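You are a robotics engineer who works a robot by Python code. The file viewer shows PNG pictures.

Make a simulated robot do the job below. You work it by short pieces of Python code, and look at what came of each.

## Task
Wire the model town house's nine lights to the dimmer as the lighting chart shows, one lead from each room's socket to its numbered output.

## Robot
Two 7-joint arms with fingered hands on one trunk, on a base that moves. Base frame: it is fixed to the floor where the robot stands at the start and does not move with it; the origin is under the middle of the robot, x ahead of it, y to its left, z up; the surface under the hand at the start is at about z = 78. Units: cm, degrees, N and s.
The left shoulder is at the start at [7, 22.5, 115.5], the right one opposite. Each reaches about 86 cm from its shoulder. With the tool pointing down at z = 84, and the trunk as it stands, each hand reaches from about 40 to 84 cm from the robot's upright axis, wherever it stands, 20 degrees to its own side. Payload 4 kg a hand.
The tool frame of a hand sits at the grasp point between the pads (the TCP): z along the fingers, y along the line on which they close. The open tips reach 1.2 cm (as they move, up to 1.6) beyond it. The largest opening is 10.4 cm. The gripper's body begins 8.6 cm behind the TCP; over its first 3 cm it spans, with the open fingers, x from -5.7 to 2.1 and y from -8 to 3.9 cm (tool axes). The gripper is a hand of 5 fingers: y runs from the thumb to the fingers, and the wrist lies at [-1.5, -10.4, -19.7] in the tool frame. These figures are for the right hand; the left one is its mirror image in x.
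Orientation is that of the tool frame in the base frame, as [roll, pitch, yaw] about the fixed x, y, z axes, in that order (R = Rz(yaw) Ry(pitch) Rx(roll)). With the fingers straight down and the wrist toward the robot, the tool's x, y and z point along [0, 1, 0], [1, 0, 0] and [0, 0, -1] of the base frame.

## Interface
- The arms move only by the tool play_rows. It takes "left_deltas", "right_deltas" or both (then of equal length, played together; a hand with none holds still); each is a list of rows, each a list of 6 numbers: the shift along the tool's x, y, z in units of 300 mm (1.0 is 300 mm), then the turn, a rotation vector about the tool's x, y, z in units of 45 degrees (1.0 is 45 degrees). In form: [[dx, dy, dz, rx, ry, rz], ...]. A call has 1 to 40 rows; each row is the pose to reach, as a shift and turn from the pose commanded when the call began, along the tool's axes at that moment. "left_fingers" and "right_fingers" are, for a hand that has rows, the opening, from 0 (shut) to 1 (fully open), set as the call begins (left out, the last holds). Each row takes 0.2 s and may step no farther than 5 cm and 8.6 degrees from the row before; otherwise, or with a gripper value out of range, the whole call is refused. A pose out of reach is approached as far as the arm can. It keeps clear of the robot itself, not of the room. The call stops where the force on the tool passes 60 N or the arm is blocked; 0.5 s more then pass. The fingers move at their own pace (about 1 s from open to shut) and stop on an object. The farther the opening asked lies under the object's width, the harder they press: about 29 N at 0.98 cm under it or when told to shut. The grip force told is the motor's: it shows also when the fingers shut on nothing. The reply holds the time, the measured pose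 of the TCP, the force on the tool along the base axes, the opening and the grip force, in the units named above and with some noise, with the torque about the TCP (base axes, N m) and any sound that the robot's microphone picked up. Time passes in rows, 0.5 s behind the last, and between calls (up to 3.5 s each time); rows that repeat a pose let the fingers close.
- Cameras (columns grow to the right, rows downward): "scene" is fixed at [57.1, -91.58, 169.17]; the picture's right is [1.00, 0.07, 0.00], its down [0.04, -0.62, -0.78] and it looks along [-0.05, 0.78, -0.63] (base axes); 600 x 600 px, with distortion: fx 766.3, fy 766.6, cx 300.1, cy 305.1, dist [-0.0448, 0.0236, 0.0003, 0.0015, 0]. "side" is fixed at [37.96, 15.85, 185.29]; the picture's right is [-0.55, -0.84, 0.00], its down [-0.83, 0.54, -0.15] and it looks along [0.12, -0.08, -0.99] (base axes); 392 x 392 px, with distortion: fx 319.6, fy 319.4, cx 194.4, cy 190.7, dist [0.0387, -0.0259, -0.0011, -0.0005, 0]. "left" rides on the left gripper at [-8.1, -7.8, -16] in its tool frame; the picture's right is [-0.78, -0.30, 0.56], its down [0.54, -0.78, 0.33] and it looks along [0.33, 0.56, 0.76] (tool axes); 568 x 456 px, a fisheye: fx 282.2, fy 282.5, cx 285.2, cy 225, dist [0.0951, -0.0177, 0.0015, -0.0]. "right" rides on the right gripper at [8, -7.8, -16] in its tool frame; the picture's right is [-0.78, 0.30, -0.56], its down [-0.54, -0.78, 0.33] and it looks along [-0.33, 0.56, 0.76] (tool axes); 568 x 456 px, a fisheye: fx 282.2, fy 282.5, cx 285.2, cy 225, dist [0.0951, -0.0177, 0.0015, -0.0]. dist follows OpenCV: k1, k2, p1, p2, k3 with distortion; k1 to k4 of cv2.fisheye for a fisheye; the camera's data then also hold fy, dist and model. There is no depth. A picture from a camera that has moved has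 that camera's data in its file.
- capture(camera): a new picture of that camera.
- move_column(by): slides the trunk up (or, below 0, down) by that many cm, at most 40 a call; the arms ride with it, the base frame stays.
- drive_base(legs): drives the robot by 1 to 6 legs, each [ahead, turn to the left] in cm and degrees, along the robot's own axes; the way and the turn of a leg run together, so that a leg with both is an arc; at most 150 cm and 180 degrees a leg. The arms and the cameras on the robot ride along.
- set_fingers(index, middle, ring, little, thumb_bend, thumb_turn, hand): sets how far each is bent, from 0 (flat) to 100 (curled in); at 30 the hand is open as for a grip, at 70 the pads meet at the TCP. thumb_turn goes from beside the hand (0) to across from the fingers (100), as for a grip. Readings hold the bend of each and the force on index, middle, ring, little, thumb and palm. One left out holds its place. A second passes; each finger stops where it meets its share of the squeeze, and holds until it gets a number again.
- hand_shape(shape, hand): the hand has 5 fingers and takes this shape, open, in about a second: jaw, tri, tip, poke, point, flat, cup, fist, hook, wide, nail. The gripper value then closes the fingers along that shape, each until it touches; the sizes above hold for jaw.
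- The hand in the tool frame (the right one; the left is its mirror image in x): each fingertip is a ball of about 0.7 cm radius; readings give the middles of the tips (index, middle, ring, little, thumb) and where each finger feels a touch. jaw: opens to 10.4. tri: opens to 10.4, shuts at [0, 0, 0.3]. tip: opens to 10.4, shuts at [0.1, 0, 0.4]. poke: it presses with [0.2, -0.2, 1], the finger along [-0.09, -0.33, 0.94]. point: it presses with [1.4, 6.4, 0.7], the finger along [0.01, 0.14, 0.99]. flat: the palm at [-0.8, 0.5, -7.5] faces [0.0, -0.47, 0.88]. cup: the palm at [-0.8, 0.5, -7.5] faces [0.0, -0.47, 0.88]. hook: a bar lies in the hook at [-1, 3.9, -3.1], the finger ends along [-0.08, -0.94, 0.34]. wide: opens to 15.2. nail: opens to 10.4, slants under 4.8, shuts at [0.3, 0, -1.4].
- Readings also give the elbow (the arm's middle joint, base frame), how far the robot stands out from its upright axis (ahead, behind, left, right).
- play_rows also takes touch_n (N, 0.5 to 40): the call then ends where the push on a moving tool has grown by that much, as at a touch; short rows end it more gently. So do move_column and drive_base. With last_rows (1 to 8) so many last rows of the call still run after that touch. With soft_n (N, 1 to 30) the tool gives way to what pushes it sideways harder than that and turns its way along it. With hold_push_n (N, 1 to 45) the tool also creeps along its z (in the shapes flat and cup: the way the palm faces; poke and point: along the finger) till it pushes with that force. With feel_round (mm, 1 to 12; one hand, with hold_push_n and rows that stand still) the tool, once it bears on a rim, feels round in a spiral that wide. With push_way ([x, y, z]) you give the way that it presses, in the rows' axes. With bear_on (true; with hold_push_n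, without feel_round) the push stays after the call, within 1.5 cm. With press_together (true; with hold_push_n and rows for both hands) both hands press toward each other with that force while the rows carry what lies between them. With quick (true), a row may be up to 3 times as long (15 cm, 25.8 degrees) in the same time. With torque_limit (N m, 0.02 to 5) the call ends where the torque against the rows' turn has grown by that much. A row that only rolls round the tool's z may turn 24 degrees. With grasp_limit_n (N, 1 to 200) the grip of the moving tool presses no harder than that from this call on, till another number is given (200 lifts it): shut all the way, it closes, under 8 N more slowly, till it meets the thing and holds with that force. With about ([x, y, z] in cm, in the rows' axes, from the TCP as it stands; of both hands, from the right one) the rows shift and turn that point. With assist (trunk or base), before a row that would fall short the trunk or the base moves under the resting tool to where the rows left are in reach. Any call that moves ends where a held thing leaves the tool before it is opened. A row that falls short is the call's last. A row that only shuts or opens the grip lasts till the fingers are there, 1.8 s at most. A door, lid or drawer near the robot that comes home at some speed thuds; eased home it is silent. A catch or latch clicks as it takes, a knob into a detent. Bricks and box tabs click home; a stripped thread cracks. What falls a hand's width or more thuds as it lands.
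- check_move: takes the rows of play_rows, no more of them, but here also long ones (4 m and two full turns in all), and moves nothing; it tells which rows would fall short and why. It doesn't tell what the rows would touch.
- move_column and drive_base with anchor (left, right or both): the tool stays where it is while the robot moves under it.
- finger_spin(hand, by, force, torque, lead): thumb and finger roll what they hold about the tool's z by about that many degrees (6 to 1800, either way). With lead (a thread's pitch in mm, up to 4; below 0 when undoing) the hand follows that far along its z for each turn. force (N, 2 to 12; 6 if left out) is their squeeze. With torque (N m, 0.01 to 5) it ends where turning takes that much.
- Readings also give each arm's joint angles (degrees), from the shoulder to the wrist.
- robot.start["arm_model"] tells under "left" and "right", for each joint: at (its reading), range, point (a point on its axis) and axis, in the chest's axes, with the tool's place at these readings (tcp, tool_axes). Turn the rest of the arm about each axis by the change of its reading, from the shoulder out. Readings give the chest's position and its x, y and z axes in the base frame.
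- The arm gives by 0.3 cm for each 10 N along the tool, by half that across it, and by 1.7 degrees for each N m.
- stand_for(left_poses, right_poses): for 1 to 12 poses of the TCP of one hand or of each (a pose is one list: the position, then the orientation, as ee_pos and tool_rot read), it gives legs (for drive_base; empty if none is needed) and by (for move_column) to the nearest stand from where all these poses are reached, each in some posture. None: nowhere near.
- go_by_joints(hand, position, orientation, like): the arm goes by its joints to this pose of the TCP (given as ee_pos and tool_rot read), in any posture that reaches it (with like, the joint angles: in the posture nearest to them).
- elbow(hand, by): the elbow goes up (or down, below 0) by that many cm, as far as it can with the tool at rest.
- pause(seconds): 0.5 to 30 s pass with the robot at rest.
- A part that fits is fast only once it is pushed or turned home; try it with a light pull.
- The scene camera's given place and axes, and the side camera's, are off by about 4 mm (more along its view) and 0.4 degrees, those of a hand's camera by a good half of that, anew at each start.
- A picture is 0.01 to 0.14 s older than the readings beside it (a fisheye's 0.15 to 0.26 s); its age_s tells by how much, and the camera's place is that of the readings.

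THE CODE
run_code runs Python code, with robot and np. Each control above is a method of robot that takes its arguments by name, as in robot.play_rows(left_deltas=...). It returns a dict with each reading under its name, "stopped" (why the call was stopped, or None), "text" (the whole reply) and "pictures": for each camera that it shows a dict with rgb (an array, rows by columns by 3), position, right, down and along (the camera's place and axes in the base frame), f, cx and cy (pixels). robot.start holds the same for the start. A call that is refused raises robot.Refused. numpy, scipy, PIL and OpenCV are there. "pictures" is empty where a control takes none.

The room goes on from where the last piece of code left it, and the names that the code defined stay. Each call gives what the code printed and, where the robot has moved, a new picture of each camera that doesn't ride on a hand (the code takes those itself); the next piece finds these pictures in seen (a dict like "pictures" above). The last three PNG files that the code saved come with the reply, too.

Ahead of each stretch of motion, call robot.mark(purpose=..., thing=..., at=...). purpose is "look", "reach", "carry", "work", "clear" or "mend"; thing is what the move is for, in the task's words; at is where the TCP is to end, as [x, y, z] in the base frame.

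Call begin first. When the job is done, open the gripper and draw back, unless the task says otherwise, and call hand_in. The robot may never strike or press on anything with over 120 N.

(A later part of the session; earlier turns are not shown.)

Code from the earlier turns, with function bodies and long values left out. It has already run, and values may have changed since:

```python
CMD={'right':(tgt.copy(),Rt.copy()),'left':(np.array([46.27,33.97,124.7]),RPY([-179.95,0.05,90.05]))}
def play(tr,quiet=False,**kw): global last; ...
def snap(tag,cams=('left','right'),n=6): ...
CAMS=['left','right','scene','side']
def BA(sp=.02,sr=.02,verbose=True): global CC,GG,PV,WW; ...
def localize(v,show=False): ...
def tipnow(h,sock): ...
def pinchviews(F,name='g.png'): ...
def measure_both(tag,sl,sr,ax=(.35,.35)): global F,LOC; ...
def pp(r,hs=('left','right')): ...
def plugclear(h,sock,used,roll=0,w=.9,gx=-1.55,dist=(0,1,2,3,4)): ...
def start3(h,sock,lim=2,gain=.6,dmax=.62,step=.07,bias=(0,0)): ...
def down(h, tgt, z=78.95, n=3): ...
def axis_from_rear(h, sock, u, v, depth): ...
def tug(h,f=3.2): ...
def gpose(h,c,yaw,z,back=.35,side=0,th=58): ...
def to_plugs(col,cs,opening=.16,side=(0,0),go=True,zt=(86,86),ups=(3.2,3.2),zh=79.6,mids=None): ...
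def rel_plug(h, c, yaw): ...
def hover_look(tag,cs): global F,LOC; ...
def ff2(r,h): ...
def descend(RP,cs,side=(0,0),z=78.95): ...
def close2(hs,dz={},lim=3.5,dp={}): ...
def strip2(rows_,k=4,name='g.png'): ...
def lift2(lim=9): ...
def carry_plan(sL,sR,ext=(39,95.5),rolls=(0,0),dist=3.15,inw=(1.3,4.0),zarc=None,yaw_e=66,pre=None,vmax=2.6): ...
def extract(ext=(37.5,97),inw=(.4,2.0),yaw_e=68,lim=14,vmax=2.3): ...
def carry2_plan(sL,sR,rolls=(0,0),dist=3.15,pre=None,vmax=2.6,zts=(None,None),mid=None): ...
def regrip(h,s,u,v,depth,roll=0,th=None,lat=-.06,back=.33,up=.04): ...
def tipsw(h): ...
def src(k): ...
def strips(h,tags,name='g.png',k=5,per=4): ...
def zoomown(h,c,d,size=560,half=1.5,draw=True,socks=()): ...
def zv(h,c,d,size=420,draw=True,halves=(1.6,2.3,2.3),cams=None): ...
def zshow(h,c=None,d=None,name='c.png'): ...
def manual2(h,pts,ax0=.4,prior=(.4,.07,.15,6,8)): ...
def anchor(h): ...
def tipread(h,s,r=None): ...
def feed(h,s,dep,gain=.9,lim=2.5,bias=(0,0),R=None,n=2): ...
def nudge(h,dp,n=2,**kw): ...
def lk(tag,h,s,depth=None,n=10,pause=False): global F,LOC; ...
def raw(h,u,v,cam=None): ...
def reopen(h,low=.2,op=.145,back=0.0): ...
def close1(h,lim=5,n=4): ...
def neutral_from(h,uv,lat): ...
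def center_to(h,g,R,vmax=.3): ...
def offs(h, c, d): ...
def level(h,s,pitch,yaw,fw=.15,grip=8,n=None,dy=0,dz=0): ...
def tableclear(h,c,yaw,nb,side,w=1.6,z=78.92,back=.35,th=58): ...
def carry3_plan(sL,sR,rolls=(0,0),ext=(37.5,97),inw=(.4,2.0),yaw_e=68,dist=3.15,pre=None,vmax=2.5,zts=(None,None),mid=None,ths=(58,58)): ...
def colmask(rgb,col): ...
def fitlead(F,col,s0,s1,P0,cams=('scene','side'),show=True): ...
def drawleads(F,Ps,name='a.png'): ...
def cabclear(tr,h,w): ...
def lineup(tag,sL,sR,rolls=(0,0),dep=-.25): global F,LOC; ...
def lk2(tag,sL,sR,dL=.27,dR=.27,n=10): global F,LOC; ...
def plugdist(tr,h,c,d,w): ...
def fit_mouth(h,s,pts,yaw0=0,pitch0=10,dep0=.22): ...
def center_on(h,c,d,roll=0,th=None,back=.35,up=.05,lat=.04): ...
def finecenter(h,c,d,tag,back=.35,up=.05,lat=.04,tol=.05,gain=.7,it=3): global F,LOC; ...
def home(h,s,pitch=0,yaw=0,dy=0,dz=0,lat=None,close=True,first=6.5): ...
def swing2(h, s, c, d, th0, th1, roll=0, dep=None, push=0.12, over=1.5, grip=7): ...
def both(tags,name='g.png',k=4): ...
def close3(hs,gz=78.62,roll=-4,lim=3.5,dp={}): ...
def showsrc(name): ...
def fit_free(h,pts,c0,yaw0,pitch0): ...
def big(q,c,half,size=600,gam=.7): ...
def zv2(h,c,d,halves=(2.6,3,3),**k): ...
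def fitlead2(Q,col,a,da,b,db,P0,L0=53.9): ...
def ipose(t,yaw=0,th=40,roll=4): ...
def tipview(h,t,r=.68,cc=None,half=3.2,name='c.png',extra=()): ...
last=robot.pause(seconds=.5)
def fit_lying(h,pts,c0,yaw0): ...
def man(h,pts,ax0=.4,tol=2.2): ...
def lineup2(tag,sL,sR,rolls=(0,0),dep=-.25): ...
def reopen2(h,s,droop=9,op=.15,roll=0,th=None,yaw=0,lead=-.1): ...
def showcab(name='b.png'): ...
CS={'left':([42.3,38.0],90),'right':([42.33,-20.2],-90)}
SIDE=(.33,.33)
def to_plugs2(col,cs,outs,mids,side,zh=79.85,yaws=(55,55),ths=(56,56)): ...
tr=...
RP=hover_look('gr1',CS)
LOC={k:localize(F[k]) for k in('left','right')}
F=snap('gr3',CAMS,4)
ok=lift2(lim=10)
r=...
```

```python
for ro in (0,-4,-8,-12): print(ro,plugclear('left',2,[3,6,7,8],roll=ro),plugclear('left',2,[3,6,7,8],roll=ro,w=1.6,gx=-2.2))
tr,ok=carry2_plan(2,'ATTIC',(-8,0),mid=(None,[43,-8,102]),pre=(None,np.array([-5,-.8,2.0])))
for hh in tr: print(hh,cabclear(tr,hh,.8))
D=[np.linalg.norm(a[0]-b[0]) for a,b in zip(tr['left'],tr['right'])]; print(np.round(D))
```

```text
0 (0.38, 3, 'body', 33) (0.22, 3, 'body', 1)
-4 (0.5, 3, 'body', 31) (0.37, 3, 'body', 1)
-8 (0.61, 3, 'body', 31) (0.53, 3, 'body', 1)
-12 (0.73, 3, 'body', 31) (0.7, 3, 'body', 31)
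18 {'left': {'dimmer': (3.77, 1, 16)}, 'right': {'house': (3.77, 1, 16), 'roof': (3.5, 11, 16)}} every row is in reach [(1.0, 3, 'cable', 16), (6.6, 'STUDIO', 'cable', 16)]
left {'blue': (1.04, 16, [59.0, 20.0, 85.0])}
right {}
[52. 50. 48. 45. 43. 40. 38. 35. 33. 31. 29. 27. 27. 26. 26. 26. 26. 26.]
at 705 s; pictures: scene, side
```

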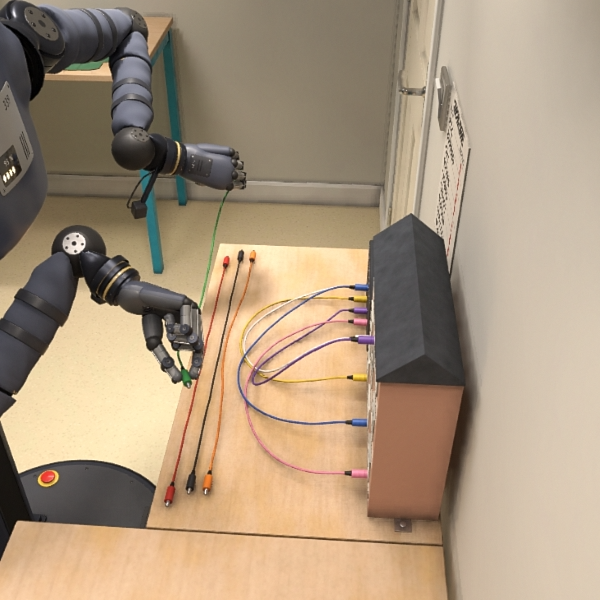

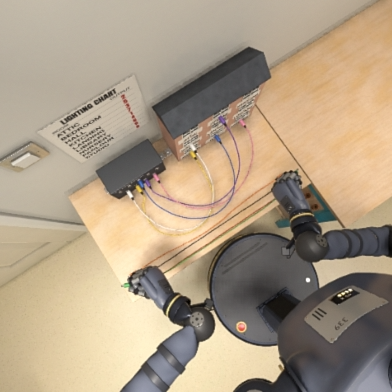

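```python
RO=(-6,0)
tr,ok=carry2_plan(2,'ATTIC',RO,mid=(None,[43,-8,102]),pre=(None,np.array([-5,-.8,2.0])))
assert ok
r=play(tr,grasp_limit_n=10,quiet=True); pp(r)
measure_both('gr4',2,'ATTIC'); zshow('left',name='b.png'); zshow('right',name='c.png')
```

```text
18 {'left': {'dimmer': (3.77, 1, 16)}, 'right': {'house': (3.77, 1, 16), 'roof': (3.5, 11, 16)}} every row is in reach [(0.93, 3, 'cable', 16), (6.6, 'STUDIO', 'cable', 16)]
left pos [59.4, 23.65, 85.68] w 0.82 g 4.6 ff 4.1 4.3 ang [10, 8] tips [-0.13, 1.08, 0.37] [0.03, -1.06, 0.25] F [0.0, -0.3, -0.2] None
right pos [59.55, 0.43, 98.43] w 0.65 g 4.0 ff 4.4 4.5 ang [-6, 14] tips [0.08, 1.07, 0.48] [-0.1, -1.13, 0.33] F [0.7, -0.3, -0.8] None
  localize left [ 0.02 -0.04  0.01  0.   -0.02 -0.04] 9 pts, median err 0.24 max 0.8
  localize right [-0.05  0.04 -0.06 -0.03 -0.07  0.02] 19 pts, median err 0.2 max 1.1
  inhand left ax,lat,up,yaw,pitch [ 0.21  0.01 -0.01  0.07 -0.07] sd [0.03 0.04 0.03 0.3  0.3 ]
  inhand left ax,lat,up,yaw,pitch [ 0.01 -0.01 -0.04 -0.    2.72] sd [0.01 0.01 0.01 0.43 0.34]
   left ax 0.56 c [60.27 23.54 85.23] d [0.999 0.003 0.048] tip [62.41 23.54 85.34]
    left tool [59.4  23.6  85.65] cmd [59.6 23.6 85.6] meas [59.42, 23.64, 85.67] tip-socket [-0.65 -0.04  0.21]
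  inhand right ax,lat,up,yaw,pitch [0.1  0.09 0.14 0.09 0.14] sd [0.03 0.04 0.04 0.3  0.3 ]
  inhand right ax,lat,up,yaw,pitch [-0.    0.14 -0.06 -0.06  2.9 ] sd [0.01 0.01 0.01 0.41 0.29]
   right ax 0.45 c [60.32  0.49 97.96] d [ 0.999 -0.     0.053] tip [62.47  0.49 98.07]
    right tool [59.58  0.36 98.4 ] cmd [59.55  0.63 98.62] meas [59.56, 0.42, 98.42] tip-socket [-0.55 -0.14 -0.07]
   left relief end, rear, front, tip: [[222, 110], [221, 171], [219, 297], [219, 341]]
   right relief end, rear, front, tip: [[200, 34], [208, 118], [227, 310], [235, 383]]
   scene relief end, rear, front, tip: [[26, 226], [114, 226], [324, 226], [408, 226]]
   right relief end, rear, front, tip: [[216, 105], [219, 167], [226, 295], [229, 338]]
   left relief end, rear, front, tip: [[154, 35], [187, 119], [262, 309], [290, 381]]
   scene relief end, rear, front, tip: [[34, 222], [122, 223], [331, 223], [414, 223]]
at 710 s; pictures: scene, side, a.png, b.png, c.png
```

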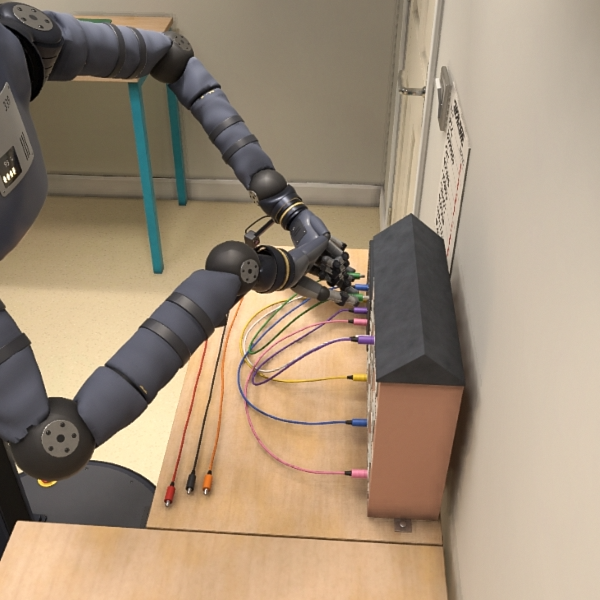

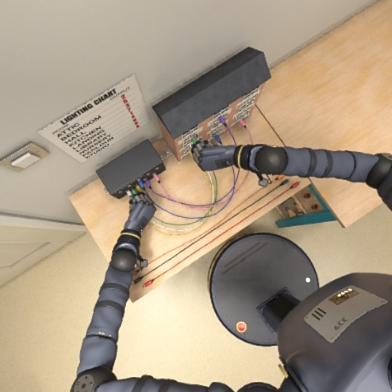

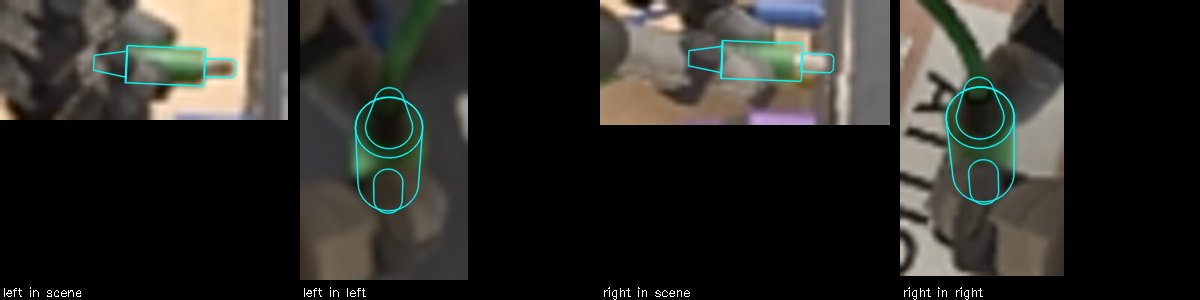

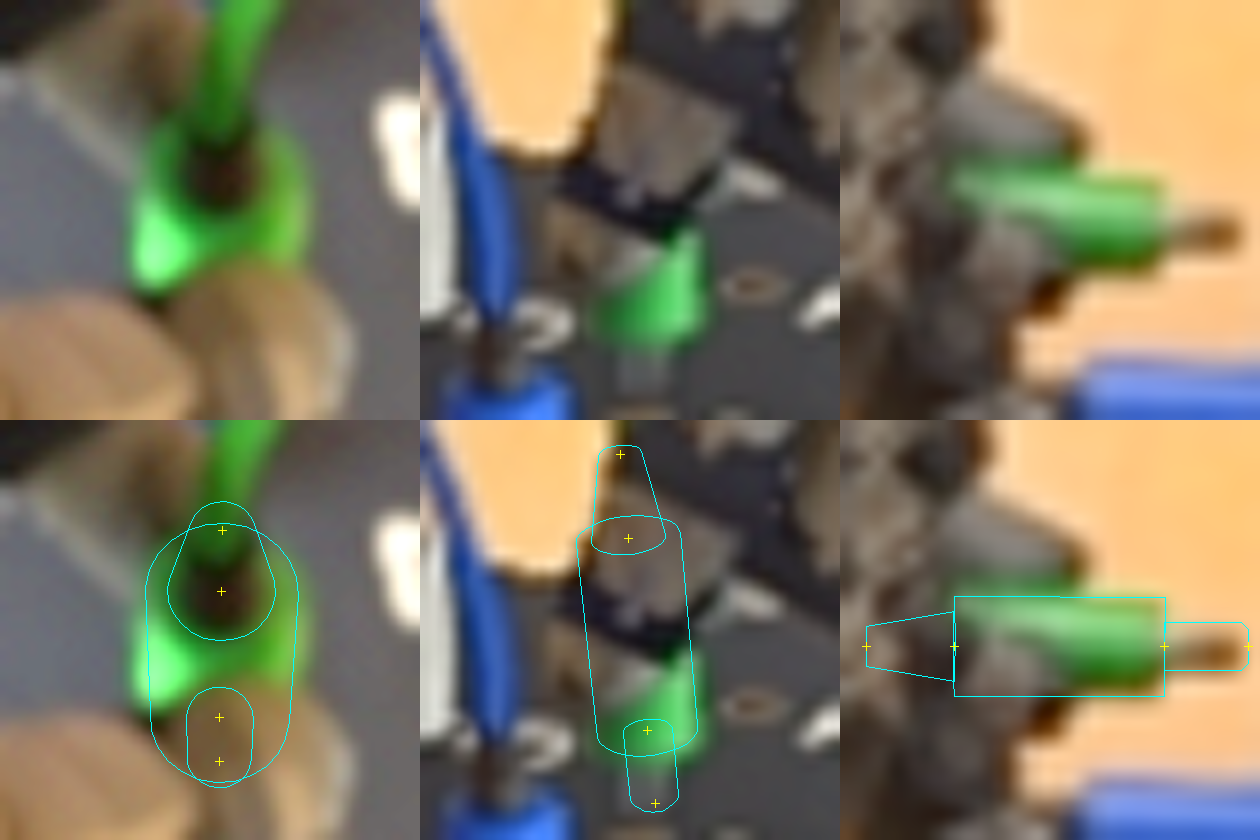

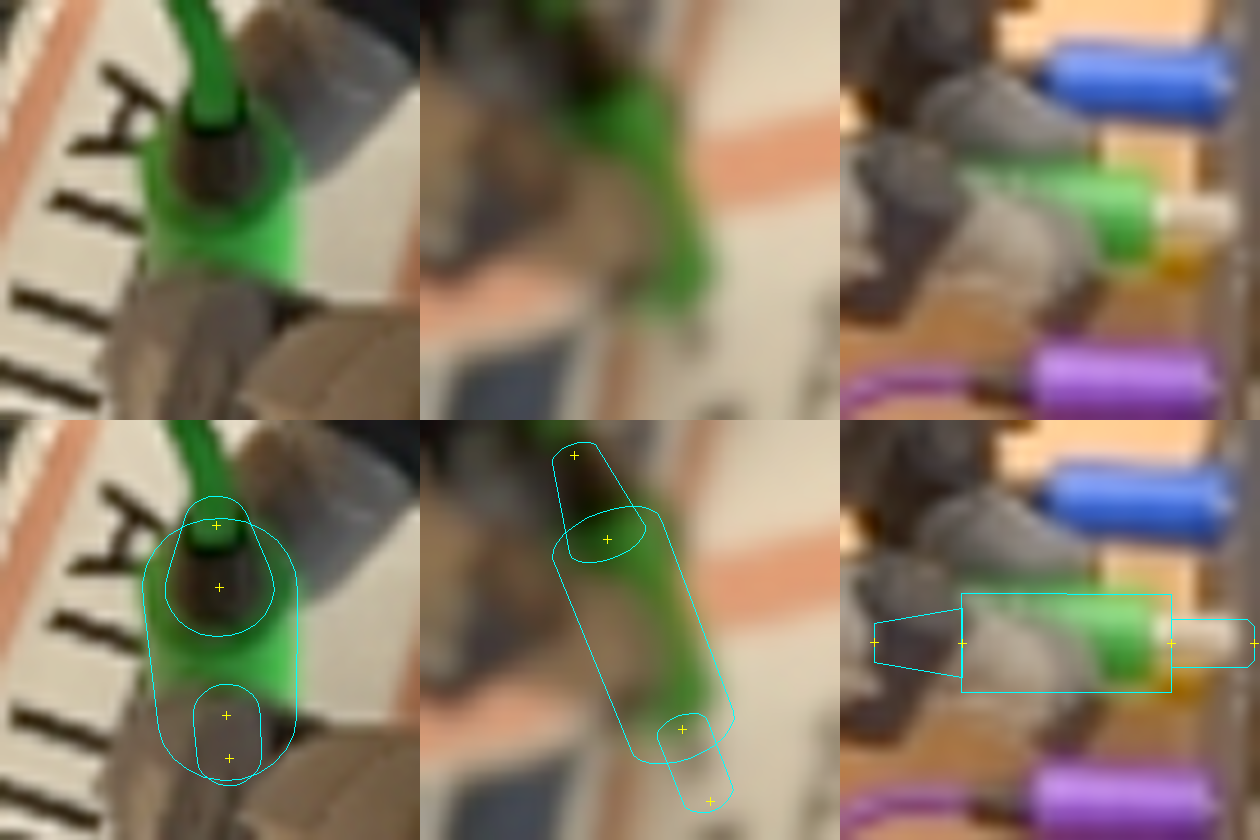

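```python
c,d=man('left',[('left',-1.2,222,172,4),('left',-2.2,220,115,7),('right',1.2,230,316,6),('right',2.1,226,386,9),('scene',1.2,323,226,5),('scene',2.15,404,232,5)],.55); print(tipnow('left',2)); offs('left',c,d)
c,d=man('right',[('right',-1.2,219,170,4),('right',-2.2,216,110,7),('left',-1.2,196,108,14),('left',1.2,252,295,14),('scene',1.2,316,216,5),('scene',2.15,398,218,5)],.3); print(tipnow('right','ATTIC')); offs('right',c,d)
lineup2('gr5',2,'ATTIC',RO)
```

```text
left x [-0.    0.02 -0.09  2.31  0.57] sd [0.04 0.04 0.03 1.75 1.05] res [-0.  -0.1 -0.1  0.2 -0.1 -0.4  0.7 -0.2 -0.1  0.3  0.4  0.  -0.   0.2 -0.4  0.4  0.1] 
   c [60.25 23.5  85.19] yaw,pitch [-2.4  0.9] tip [62.39 23.41 85.22]
[-0.67 -0.17  0.1 ]
   plug from G: across 0.03 (want .04) up -0.28 (want -.05) pinch behind middle 0.53
right x [-0.03  0.06 -0.01  0.91  3.52] sd [0.04 0.05 0.04 1.98 1.59] res [ 0.1  0.1 -0.3 -0.1 -1.2 -0.6 -0.1 -0.1  0.1  0.5  0.3 -0.2 -0.1  0.6 -0.1  0.2  0.4] 
   c [60.15  0.41 98.01] yaw,pitch [1.  3.6] tip [62.3   0.45 98.14]
[-0.72 -0.19 -0.01]
   plug from G: across 0.05 (want .04) up -0.22 (want -.05) pinch behind middle 0.24
left move [ 0.42  0.05 -0.05] turn 2.4
right move [0.49 0.23 0.18] turn 3.7
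left tip [-0.2  -0.04  0.02] tool [59.87 23.61 85.63] cmd [59.82 23.65 85.6 ] reading [60.09, 23.63, 85.62] (4.2, 4.2)
   left relief end, rear, front, tip: [[210, 117], [213, 172], [218, 284], [219, 323]]
   right relief end, rear, front, tip: [[198, 46], [209, 128], [234, 317], [244, 388]]
   scene relief end, rear, front, tip: [[33, 225], [120, 229], [330, 238], [414, 242]]
right tip [-0.48  0.06  0.1 ] tool [59.84  0.66 98.69] cmd [60.07  0.59 98.58] reading [59.85, 0.69, 98.72] (4.1, 4.0)
   right relief end, rear, front, tip: [[205, 109], [210, 170], [222, 295], [226, 338]]
   left relief end, rear, front, tip: [[144, 51], [181, 131], [265, 312], [298, 380]]
   scene relief end, rear, front, tip: [[28, 208], [115, 212], [325, 222], [407, 226]]
at 711 s; pictures: scene, side, b.png, c.png
```

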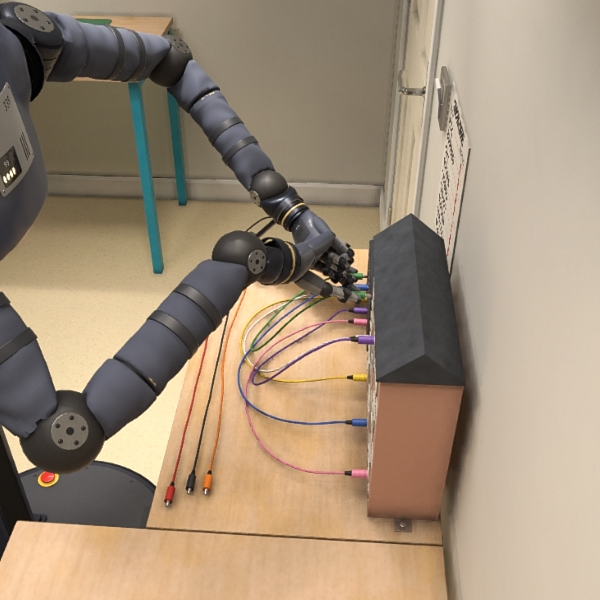

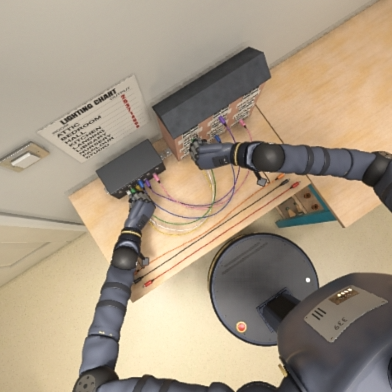

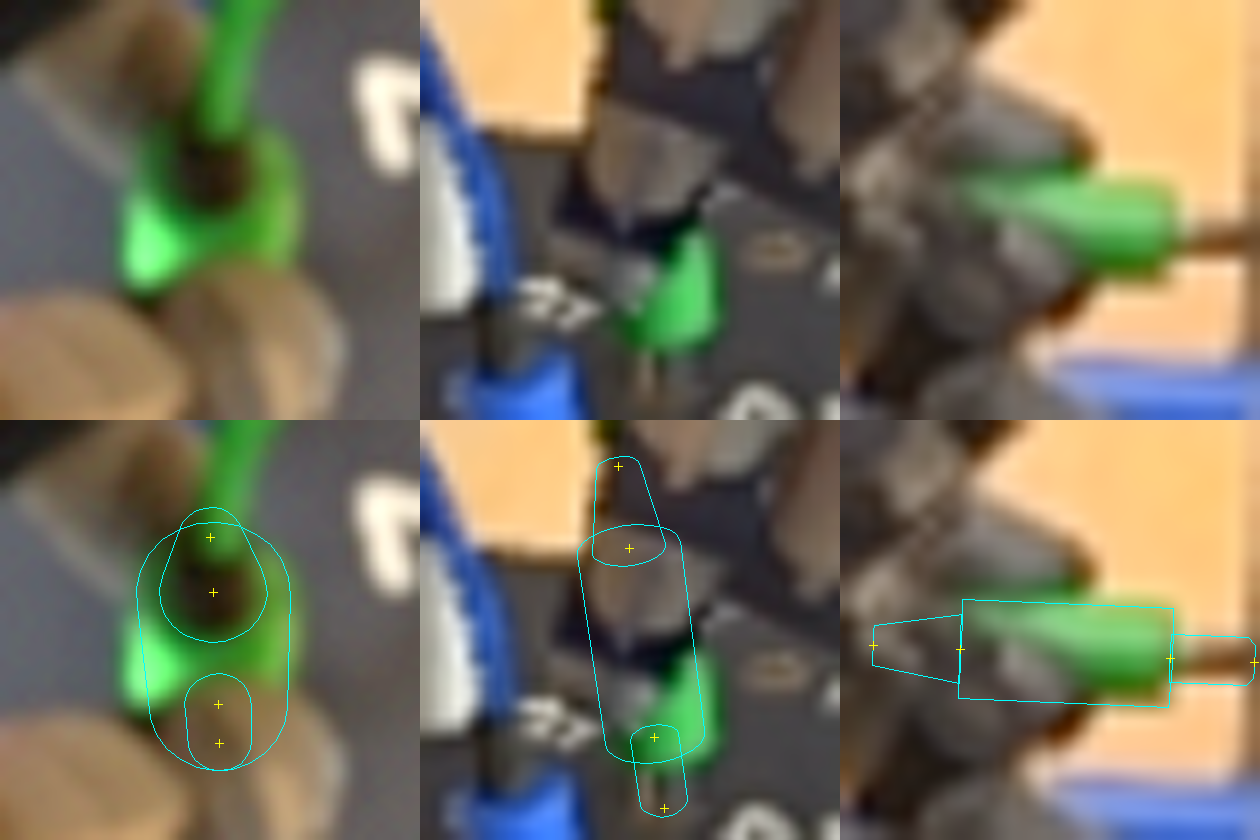

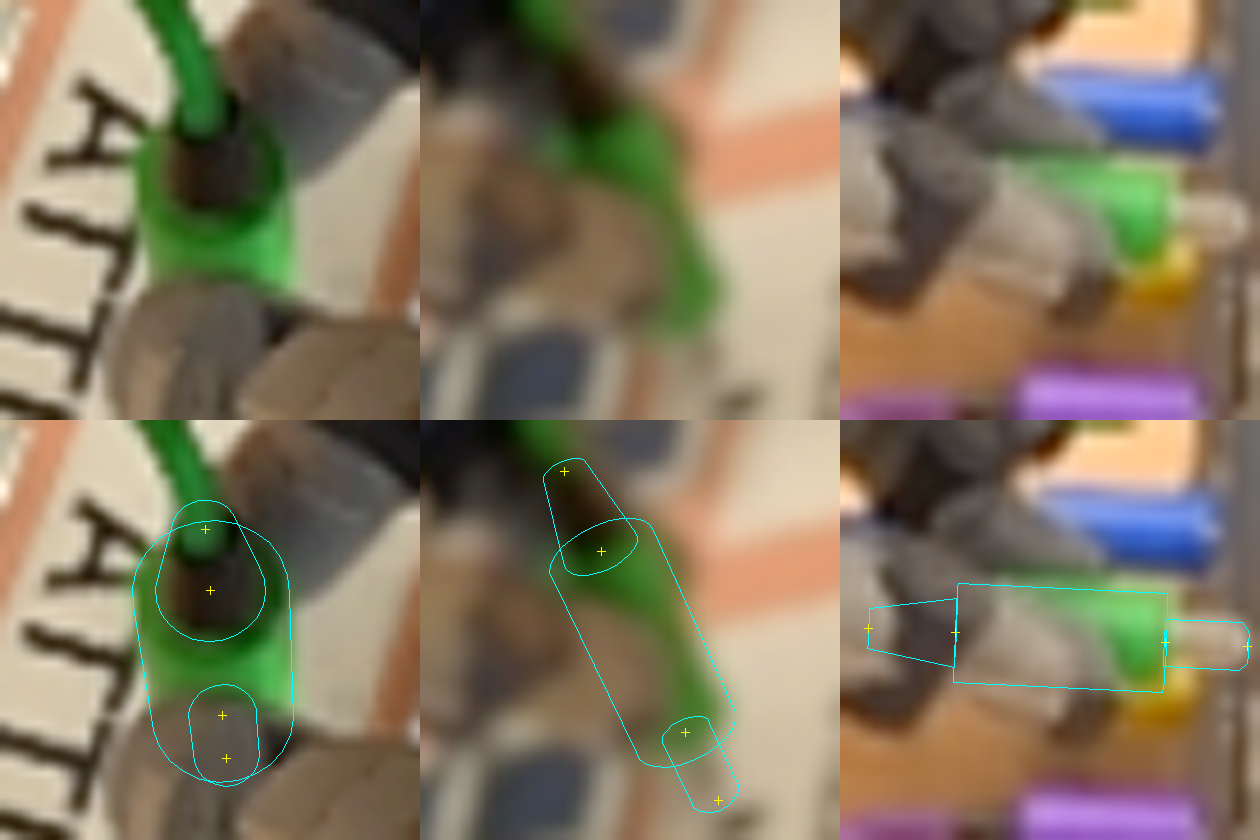

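```python
robot.mark(purpose='work',thing='start the green plug into output 2',at=list(CMD['left'][0]+[.6,0,0]))
start3('left',2,lim=3.2,gain=.85,dmax=.72,step=.08,bias=(.03,0))
lk('gr6','left',2,.27,n=5)
```

```text
left start: row depth 0.48 depth by reading 0.17 moved [ 0.37  0.12 -0.03] F [-1.2, -0.3, -0.5] ff 6.3 6.0 tips [-0.15, 1.0, 0.36] [0.03, -1.13, 0.3] the force on the tool changed by as much as w
left rigid tip [0.22 0.01 0.01] tool [60.29 23.67 85.61] reading [60.46, 23.75, 85.59] cmd [60.23 23.71 85.59]
   left relief end, rear, front, tip: [[211, 116], [214, 171], [218, 285], [220, 323]]
   right relief end, rear, front, tip: [[192, 48], [203, 130], [229, 315], [238, 385]]
   scene relief end, rear, front, tip: [[25, 211], [113, 214], [323, 223], [406, 226]]
at 714 s; pictures: scene, side, c.png
```

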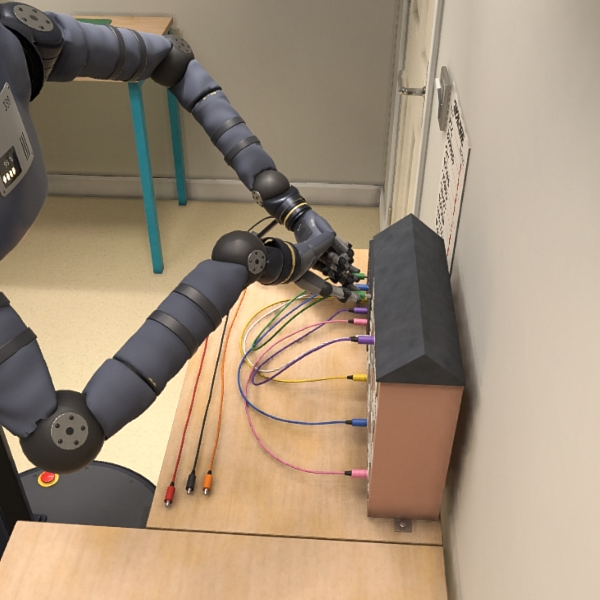

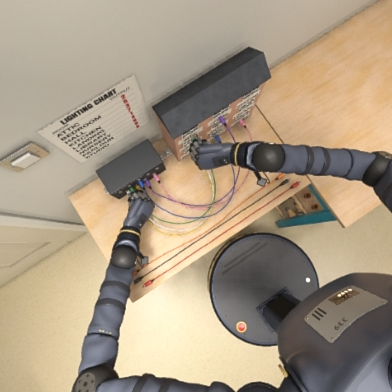

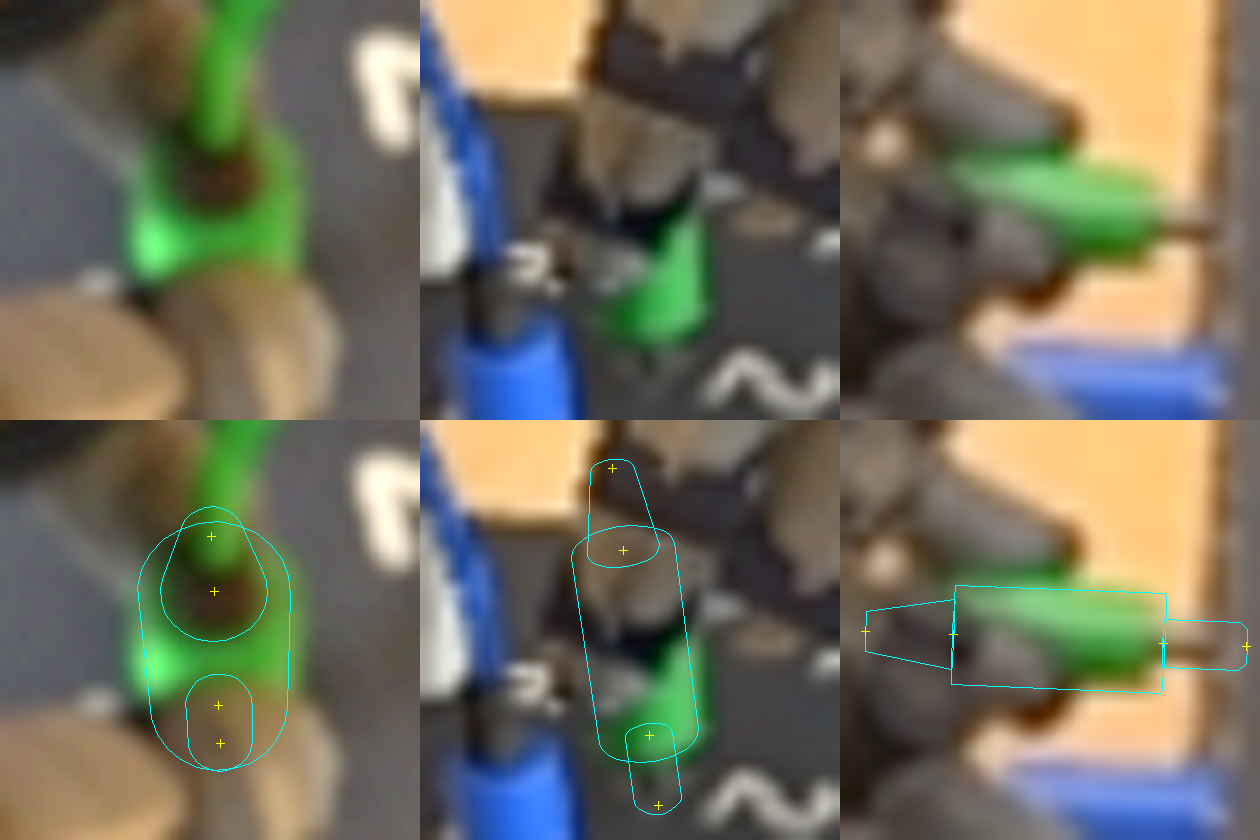

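```python
r=nudge('left',[.36,-.05,0],n=3)
lk('gr7','left',2,.27,n=5)
```

```text
left nudge [0.36, -0.05, 0] F [-3.94, 0.09, 0.19] ff (9.8, 9.8) None []
left rigid tip [0.41 0.01 0.01] tool [60.48 23.66 85.61] reading [60.55, 23.61, 85.68] cmd [60.59 23.66 85.59]
   left relief end, rear, front, tip: [[212, 116], [214, 172], [218, 287], [220, 326]]
   right relief end, rear, front, tip: [[201, 43], [213, 124], [238, 309], [248, 379]]
   scene relief end, rear, front, tip: [[25, 211], [113, 214], [323, 223], [406, 226]]
at 715 s; pictures: scene, side, c.png
```

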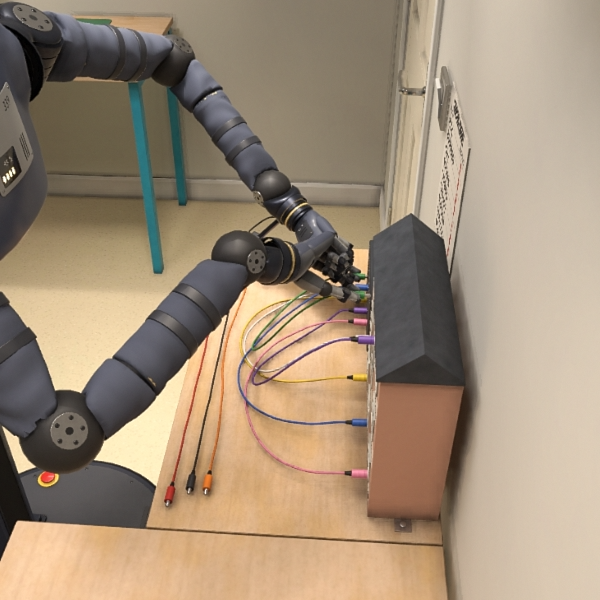

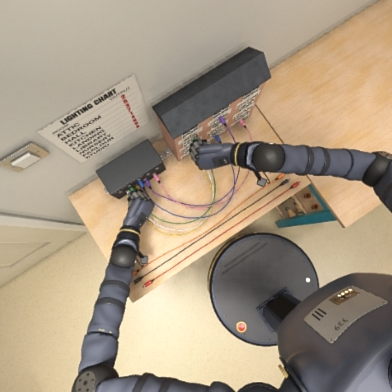

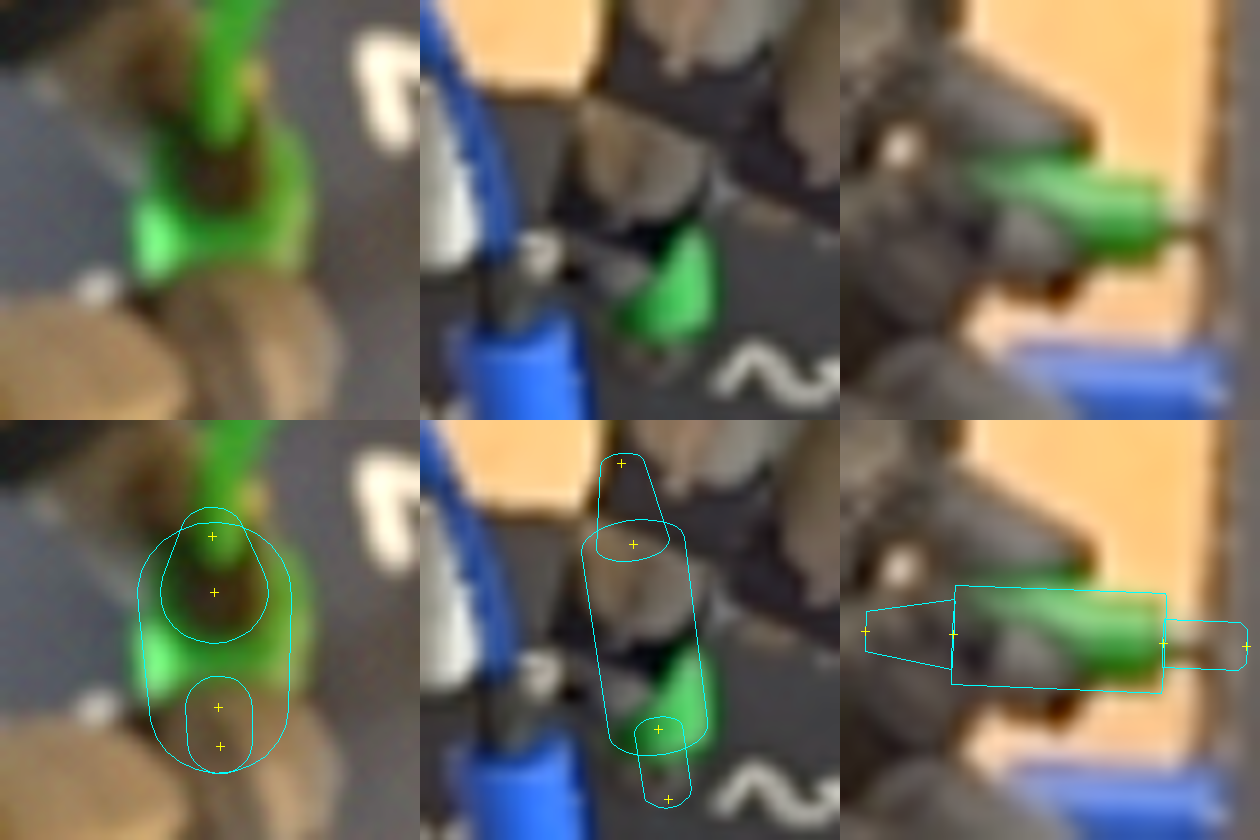

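```python
c,d=reopen2('left',2,droop=5,roll=-6)
F=snap('gr8',('left','right','scene'),4); LOC={k:localize(F[k]) for k in('left','right')}
zshow('left',c,d); offs('left',c,d)
```

```text
move G [ 0.04 -0.02 -0.44]
left open 1.66 (0.1, 0.0)
   left relief end, rear, front, tip: [[214, 110], [217, 170], [223, 292], [225, 334]]
   right relief end, rear, front, tip: [[186, 48], [205, 129], [248, 316], [264, 386]]
   scene relief end, rear, front, tip: [[25, 236], [113, 234], [323, 228], [406, 225]]
   plug from G: across -0.05 (want .04) up -0.00 (want -.05) pinch behind middle 0.34
at 717 s; pictures: scene, side, c.png
```

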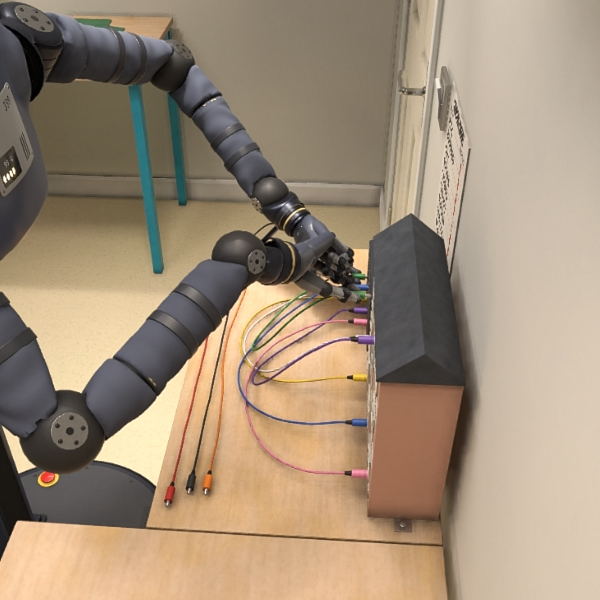

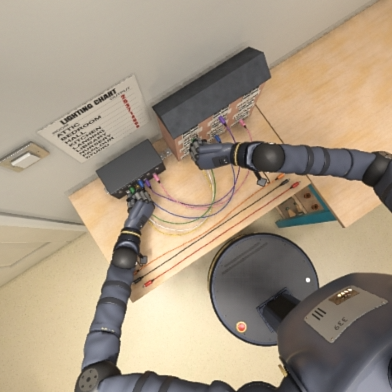

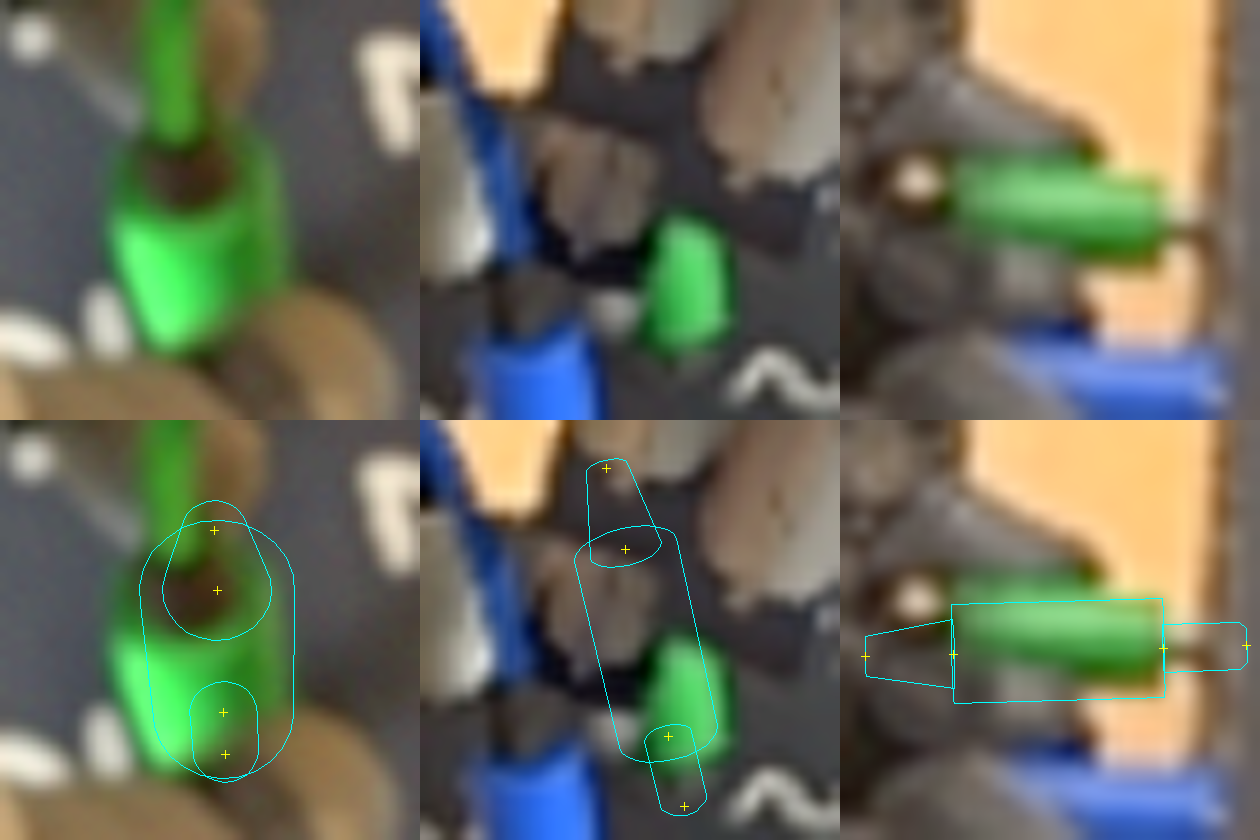

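```python
def recentre(h,s,pts,tag,roll=0,thmax=70,p0=3):
    global F,LOC
    c,d=fit_mouth(h,s,pts,0,p0,.27)
    yw,pt_=np.degrees([np.arctan2(d[1],d[0]),np.arcsin(d[2])])
    assert abs(yw)<12 and -3<pt_<24
    e=offs(h,c,d); q,pt,Rt=LOC[h]; u=np.cross(d,Rt[:,1]); u*=np.sign(u[2])
    robot.mark(purpose='reach',thing='the plug in the mouth of '+('output %d'%s if isinstance(s,int) else 'the %s socket'%s.lower()),at=list(c))
    if pt_>9:
        center_on(h,c,d,roll,min(thmax,58+pt_)); F[h]=snap(tag+'a',(h,),4)[h]; LOC[h]=localize(F[h])
    finecenter(h,c,d,tag+'b',it=2,gain=.85)
    F=snap(tag+'c',('left','right','scene'),4); LOC={k:localize(F[k]) for k in('left','right')}
    zshow(h,c,d); offs(h,c,d); return c,d,yw,pt_
c,d,yw,pt_=recentre('left',2,[('left',-1.2,190,172,4),('left',-2.2,175,115,10),('scene',1.2,323,218,5),('scene',-1.2,113,203,7),('right',1.2,265,320,7)],'gr9',roll=-6)
```

```text
res [-0.3  0.3  0.   0.   0.1 -0.5 -0.   1.1 -0.3 -0.3  0.  -0.1 -0.  -0.2 -0.1] c [61.18 23.57 85.08] yaw,pitch 0.2 1.2 depth 0.27 rear-axis [-0.02 -0.07]
   plug from G: across -0.02 (want .04) up 0.14 (want -.05) pinch behind middle 0.34
   error along -0.01 across -0.06 up 0.19
   error along 0.00 across -0.05 up 0.19
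   error along -0.05 across 0.00 up 0.08
   left relief end, rear, front, tip: [[197, 109], [210, 167], [237, 288], [247, 329]]
   right relief end, rear, front, tip: [[197, 48], [210, 130], [240, 315], [251, 385]]
   scene relief end, rear, front, tip: [[41, 218], [129, 220], [339, 225], [422, 227]]
   plug from G: across 0.04 (want .04) up 0.03 (want -.05) pinch behind middle 0.30
at 718 s; pictures: scene, side, c.png
```

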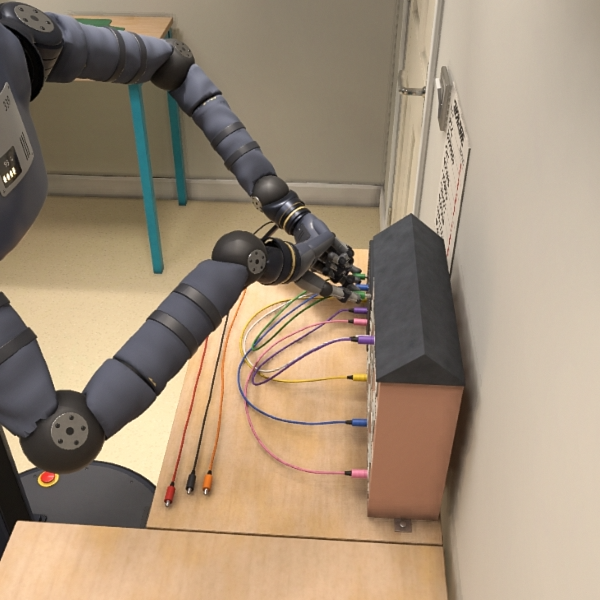

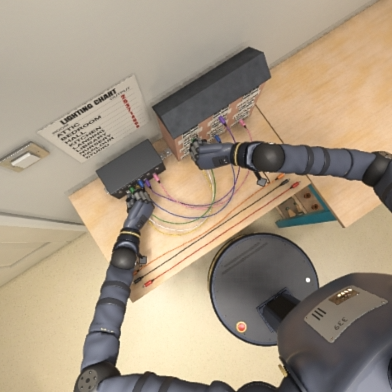

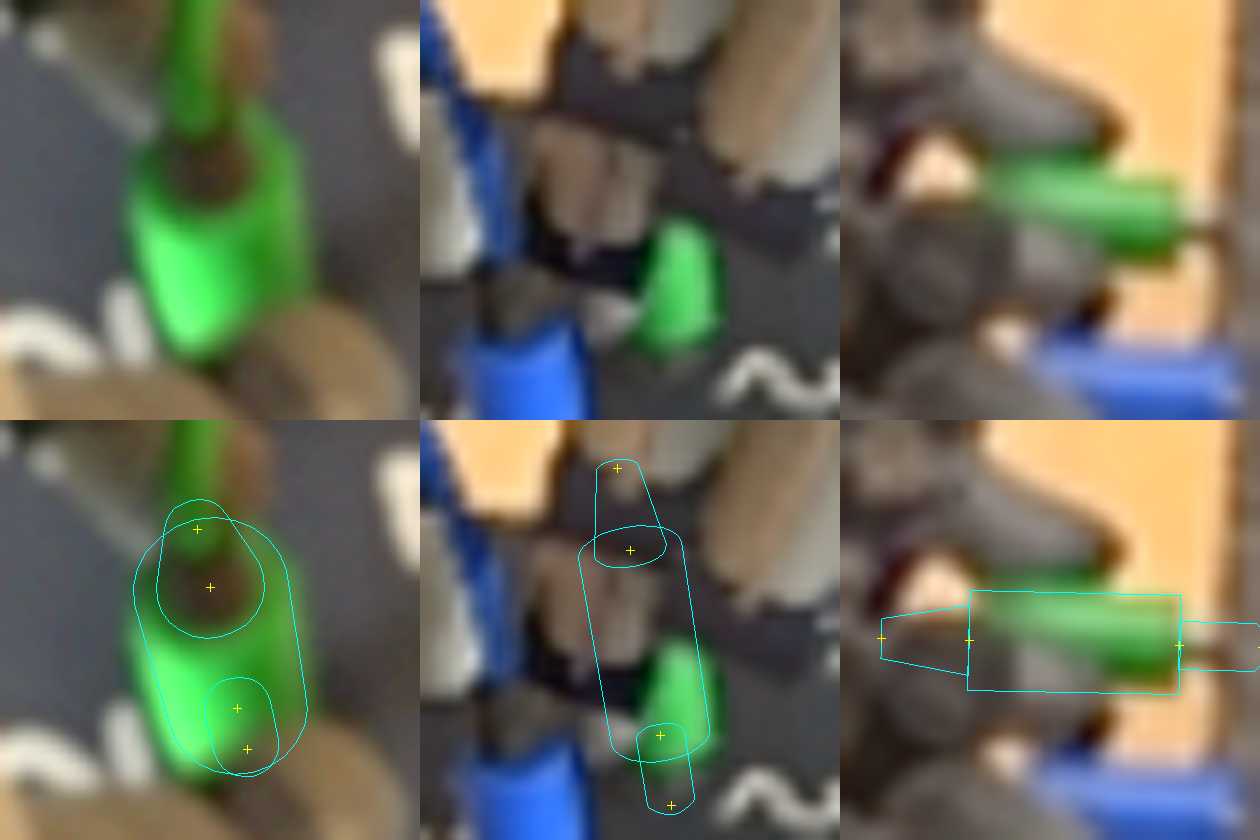

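```python
p,R=CMD['left']; play({'left':[(p+[0,0,.08],R)]},quiet=True)
ok=home('left',2,pitch=1.2,yaw=0); print(ok)
lk('gr10','left',2,.95,n=6)
```

```text
left closed (4.9, 4.7) [-0.08, -0.15, 0.1]
left press: moved [0.3  0.04 0.14] F [-2.6, -1.2, 5.2] g 12.4 ff 6.2 4.2 ang [41, 53] tips [-0.09, 0.7, 0.29] [0.18, -0.49, 0.14] ['stopped in row 7 (left hand): the force on the tool changed by as much']
False
left rigid tip [ 0.71 -0.07  0.36] tool [60.77 23.68 85.79] reading [60.9, 23.63, 85.72] cmd [60.94 23.71 85.65]
   left relief end, rear, front, tip: [[198, 117], [208, 174], [230, 291], [237, 331]]
   right relief end, rear, front, tip: [[197, 50], [208, 129], [233, 311], [243, 379]]
   scene relief end, rear, front, tip: [[36, 213], [124, 217], [334, 225], [417, 229]]
at 724 s; pictures: scene, side, c.png
```

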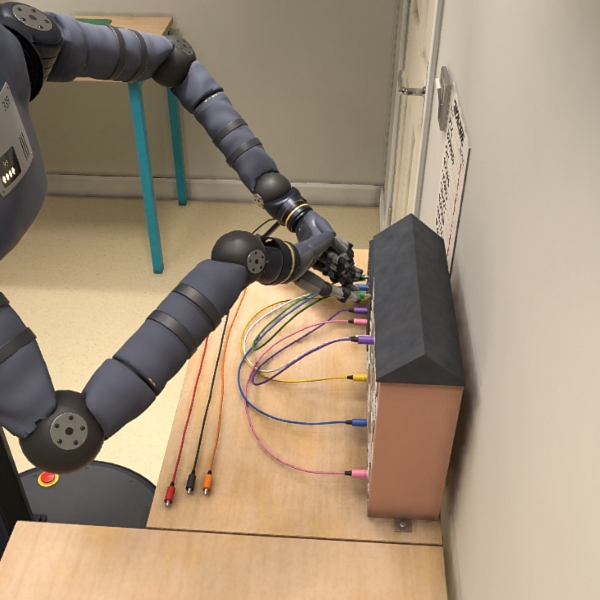

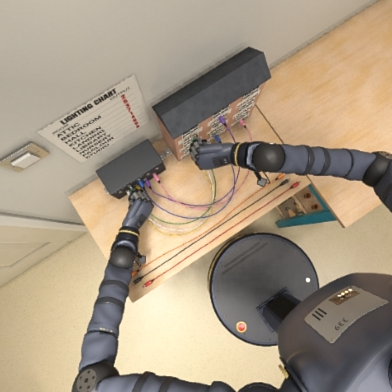

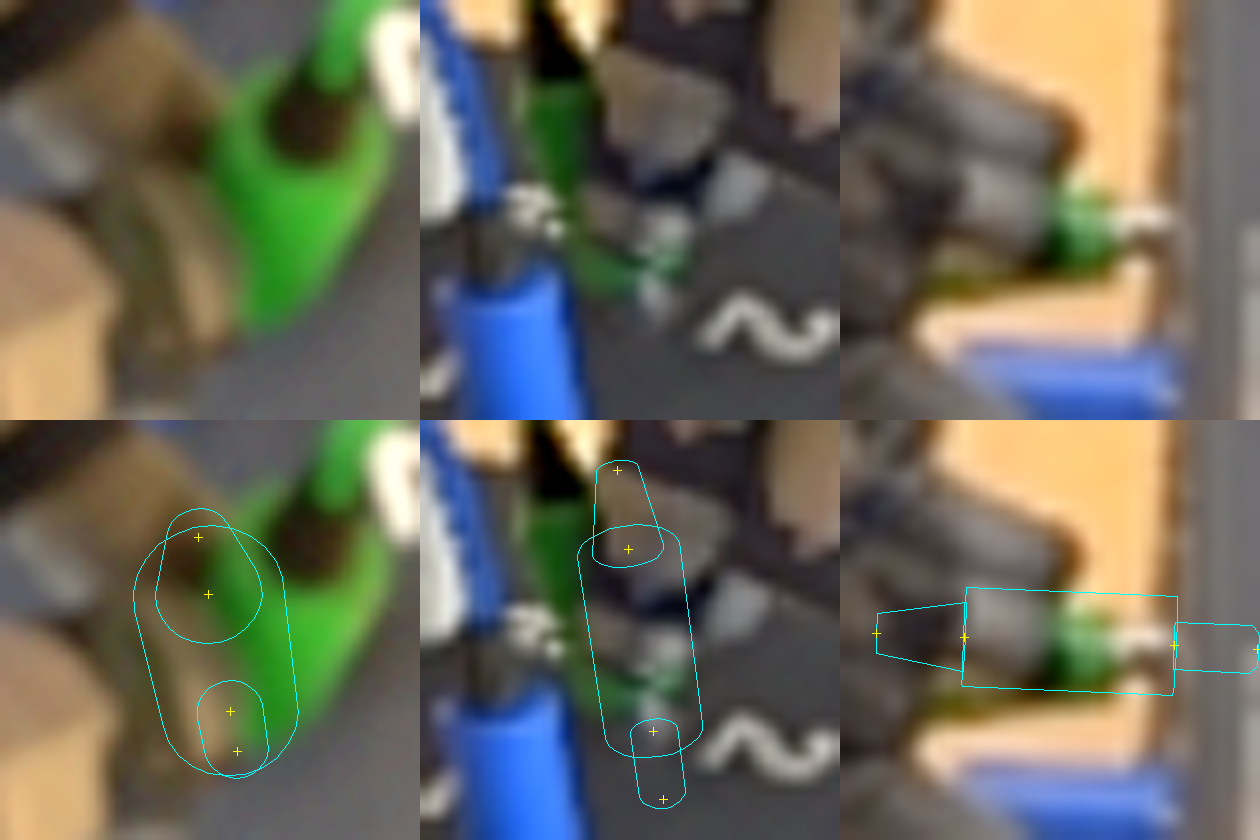

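```python
c,d=fit_mouth('left',2,[('left',-1.2,312,122,4),('left',-2.2,335,62,10),('right',-1.2,138,82,7),('right',1.2,218,275,9),('scene',1.2,273,228,6)],0,13,.25)
offs('left',c,d); zshow('left',c,d); print(ff2(last,'left'),last['left_wrist_force'],last['left_fingertips'][0],last['left_fingertips'][4])
```

```text
res [ 0.  -0.2  0.8 -0.6  1.5 -0.5  0.5 -1.3  0.8  0.1 -0.   0.1  0.5 -0.3 -0.2] c [61.26 23.59 84.62] yaw,pitch -0.6 14.9 depth 0.29 rear-axis [ 0.02 -0.82]
   plug from G: across -0.03 (want .04) up -1.00 (want -.05) pinch behind middle -0.08
   left relief end, rear, front, tip: [[279, 101], [248, 167], [184, 302], [162, 348]]
   right relief end, rear, front, tip: [[151, 44], [183, 124], [257, 309], [286, 379]]
   scene relief end, rear, front, tip: [[35, 253], [120, 239], [326, 205], [408, 192]]
(3.0, 4.5) [-0.9, 0.0, 4.1] [-0.21, 0.84, 0.31] [0.16, -0.38, 0.26]
at 724 s; pictures: c.png
```

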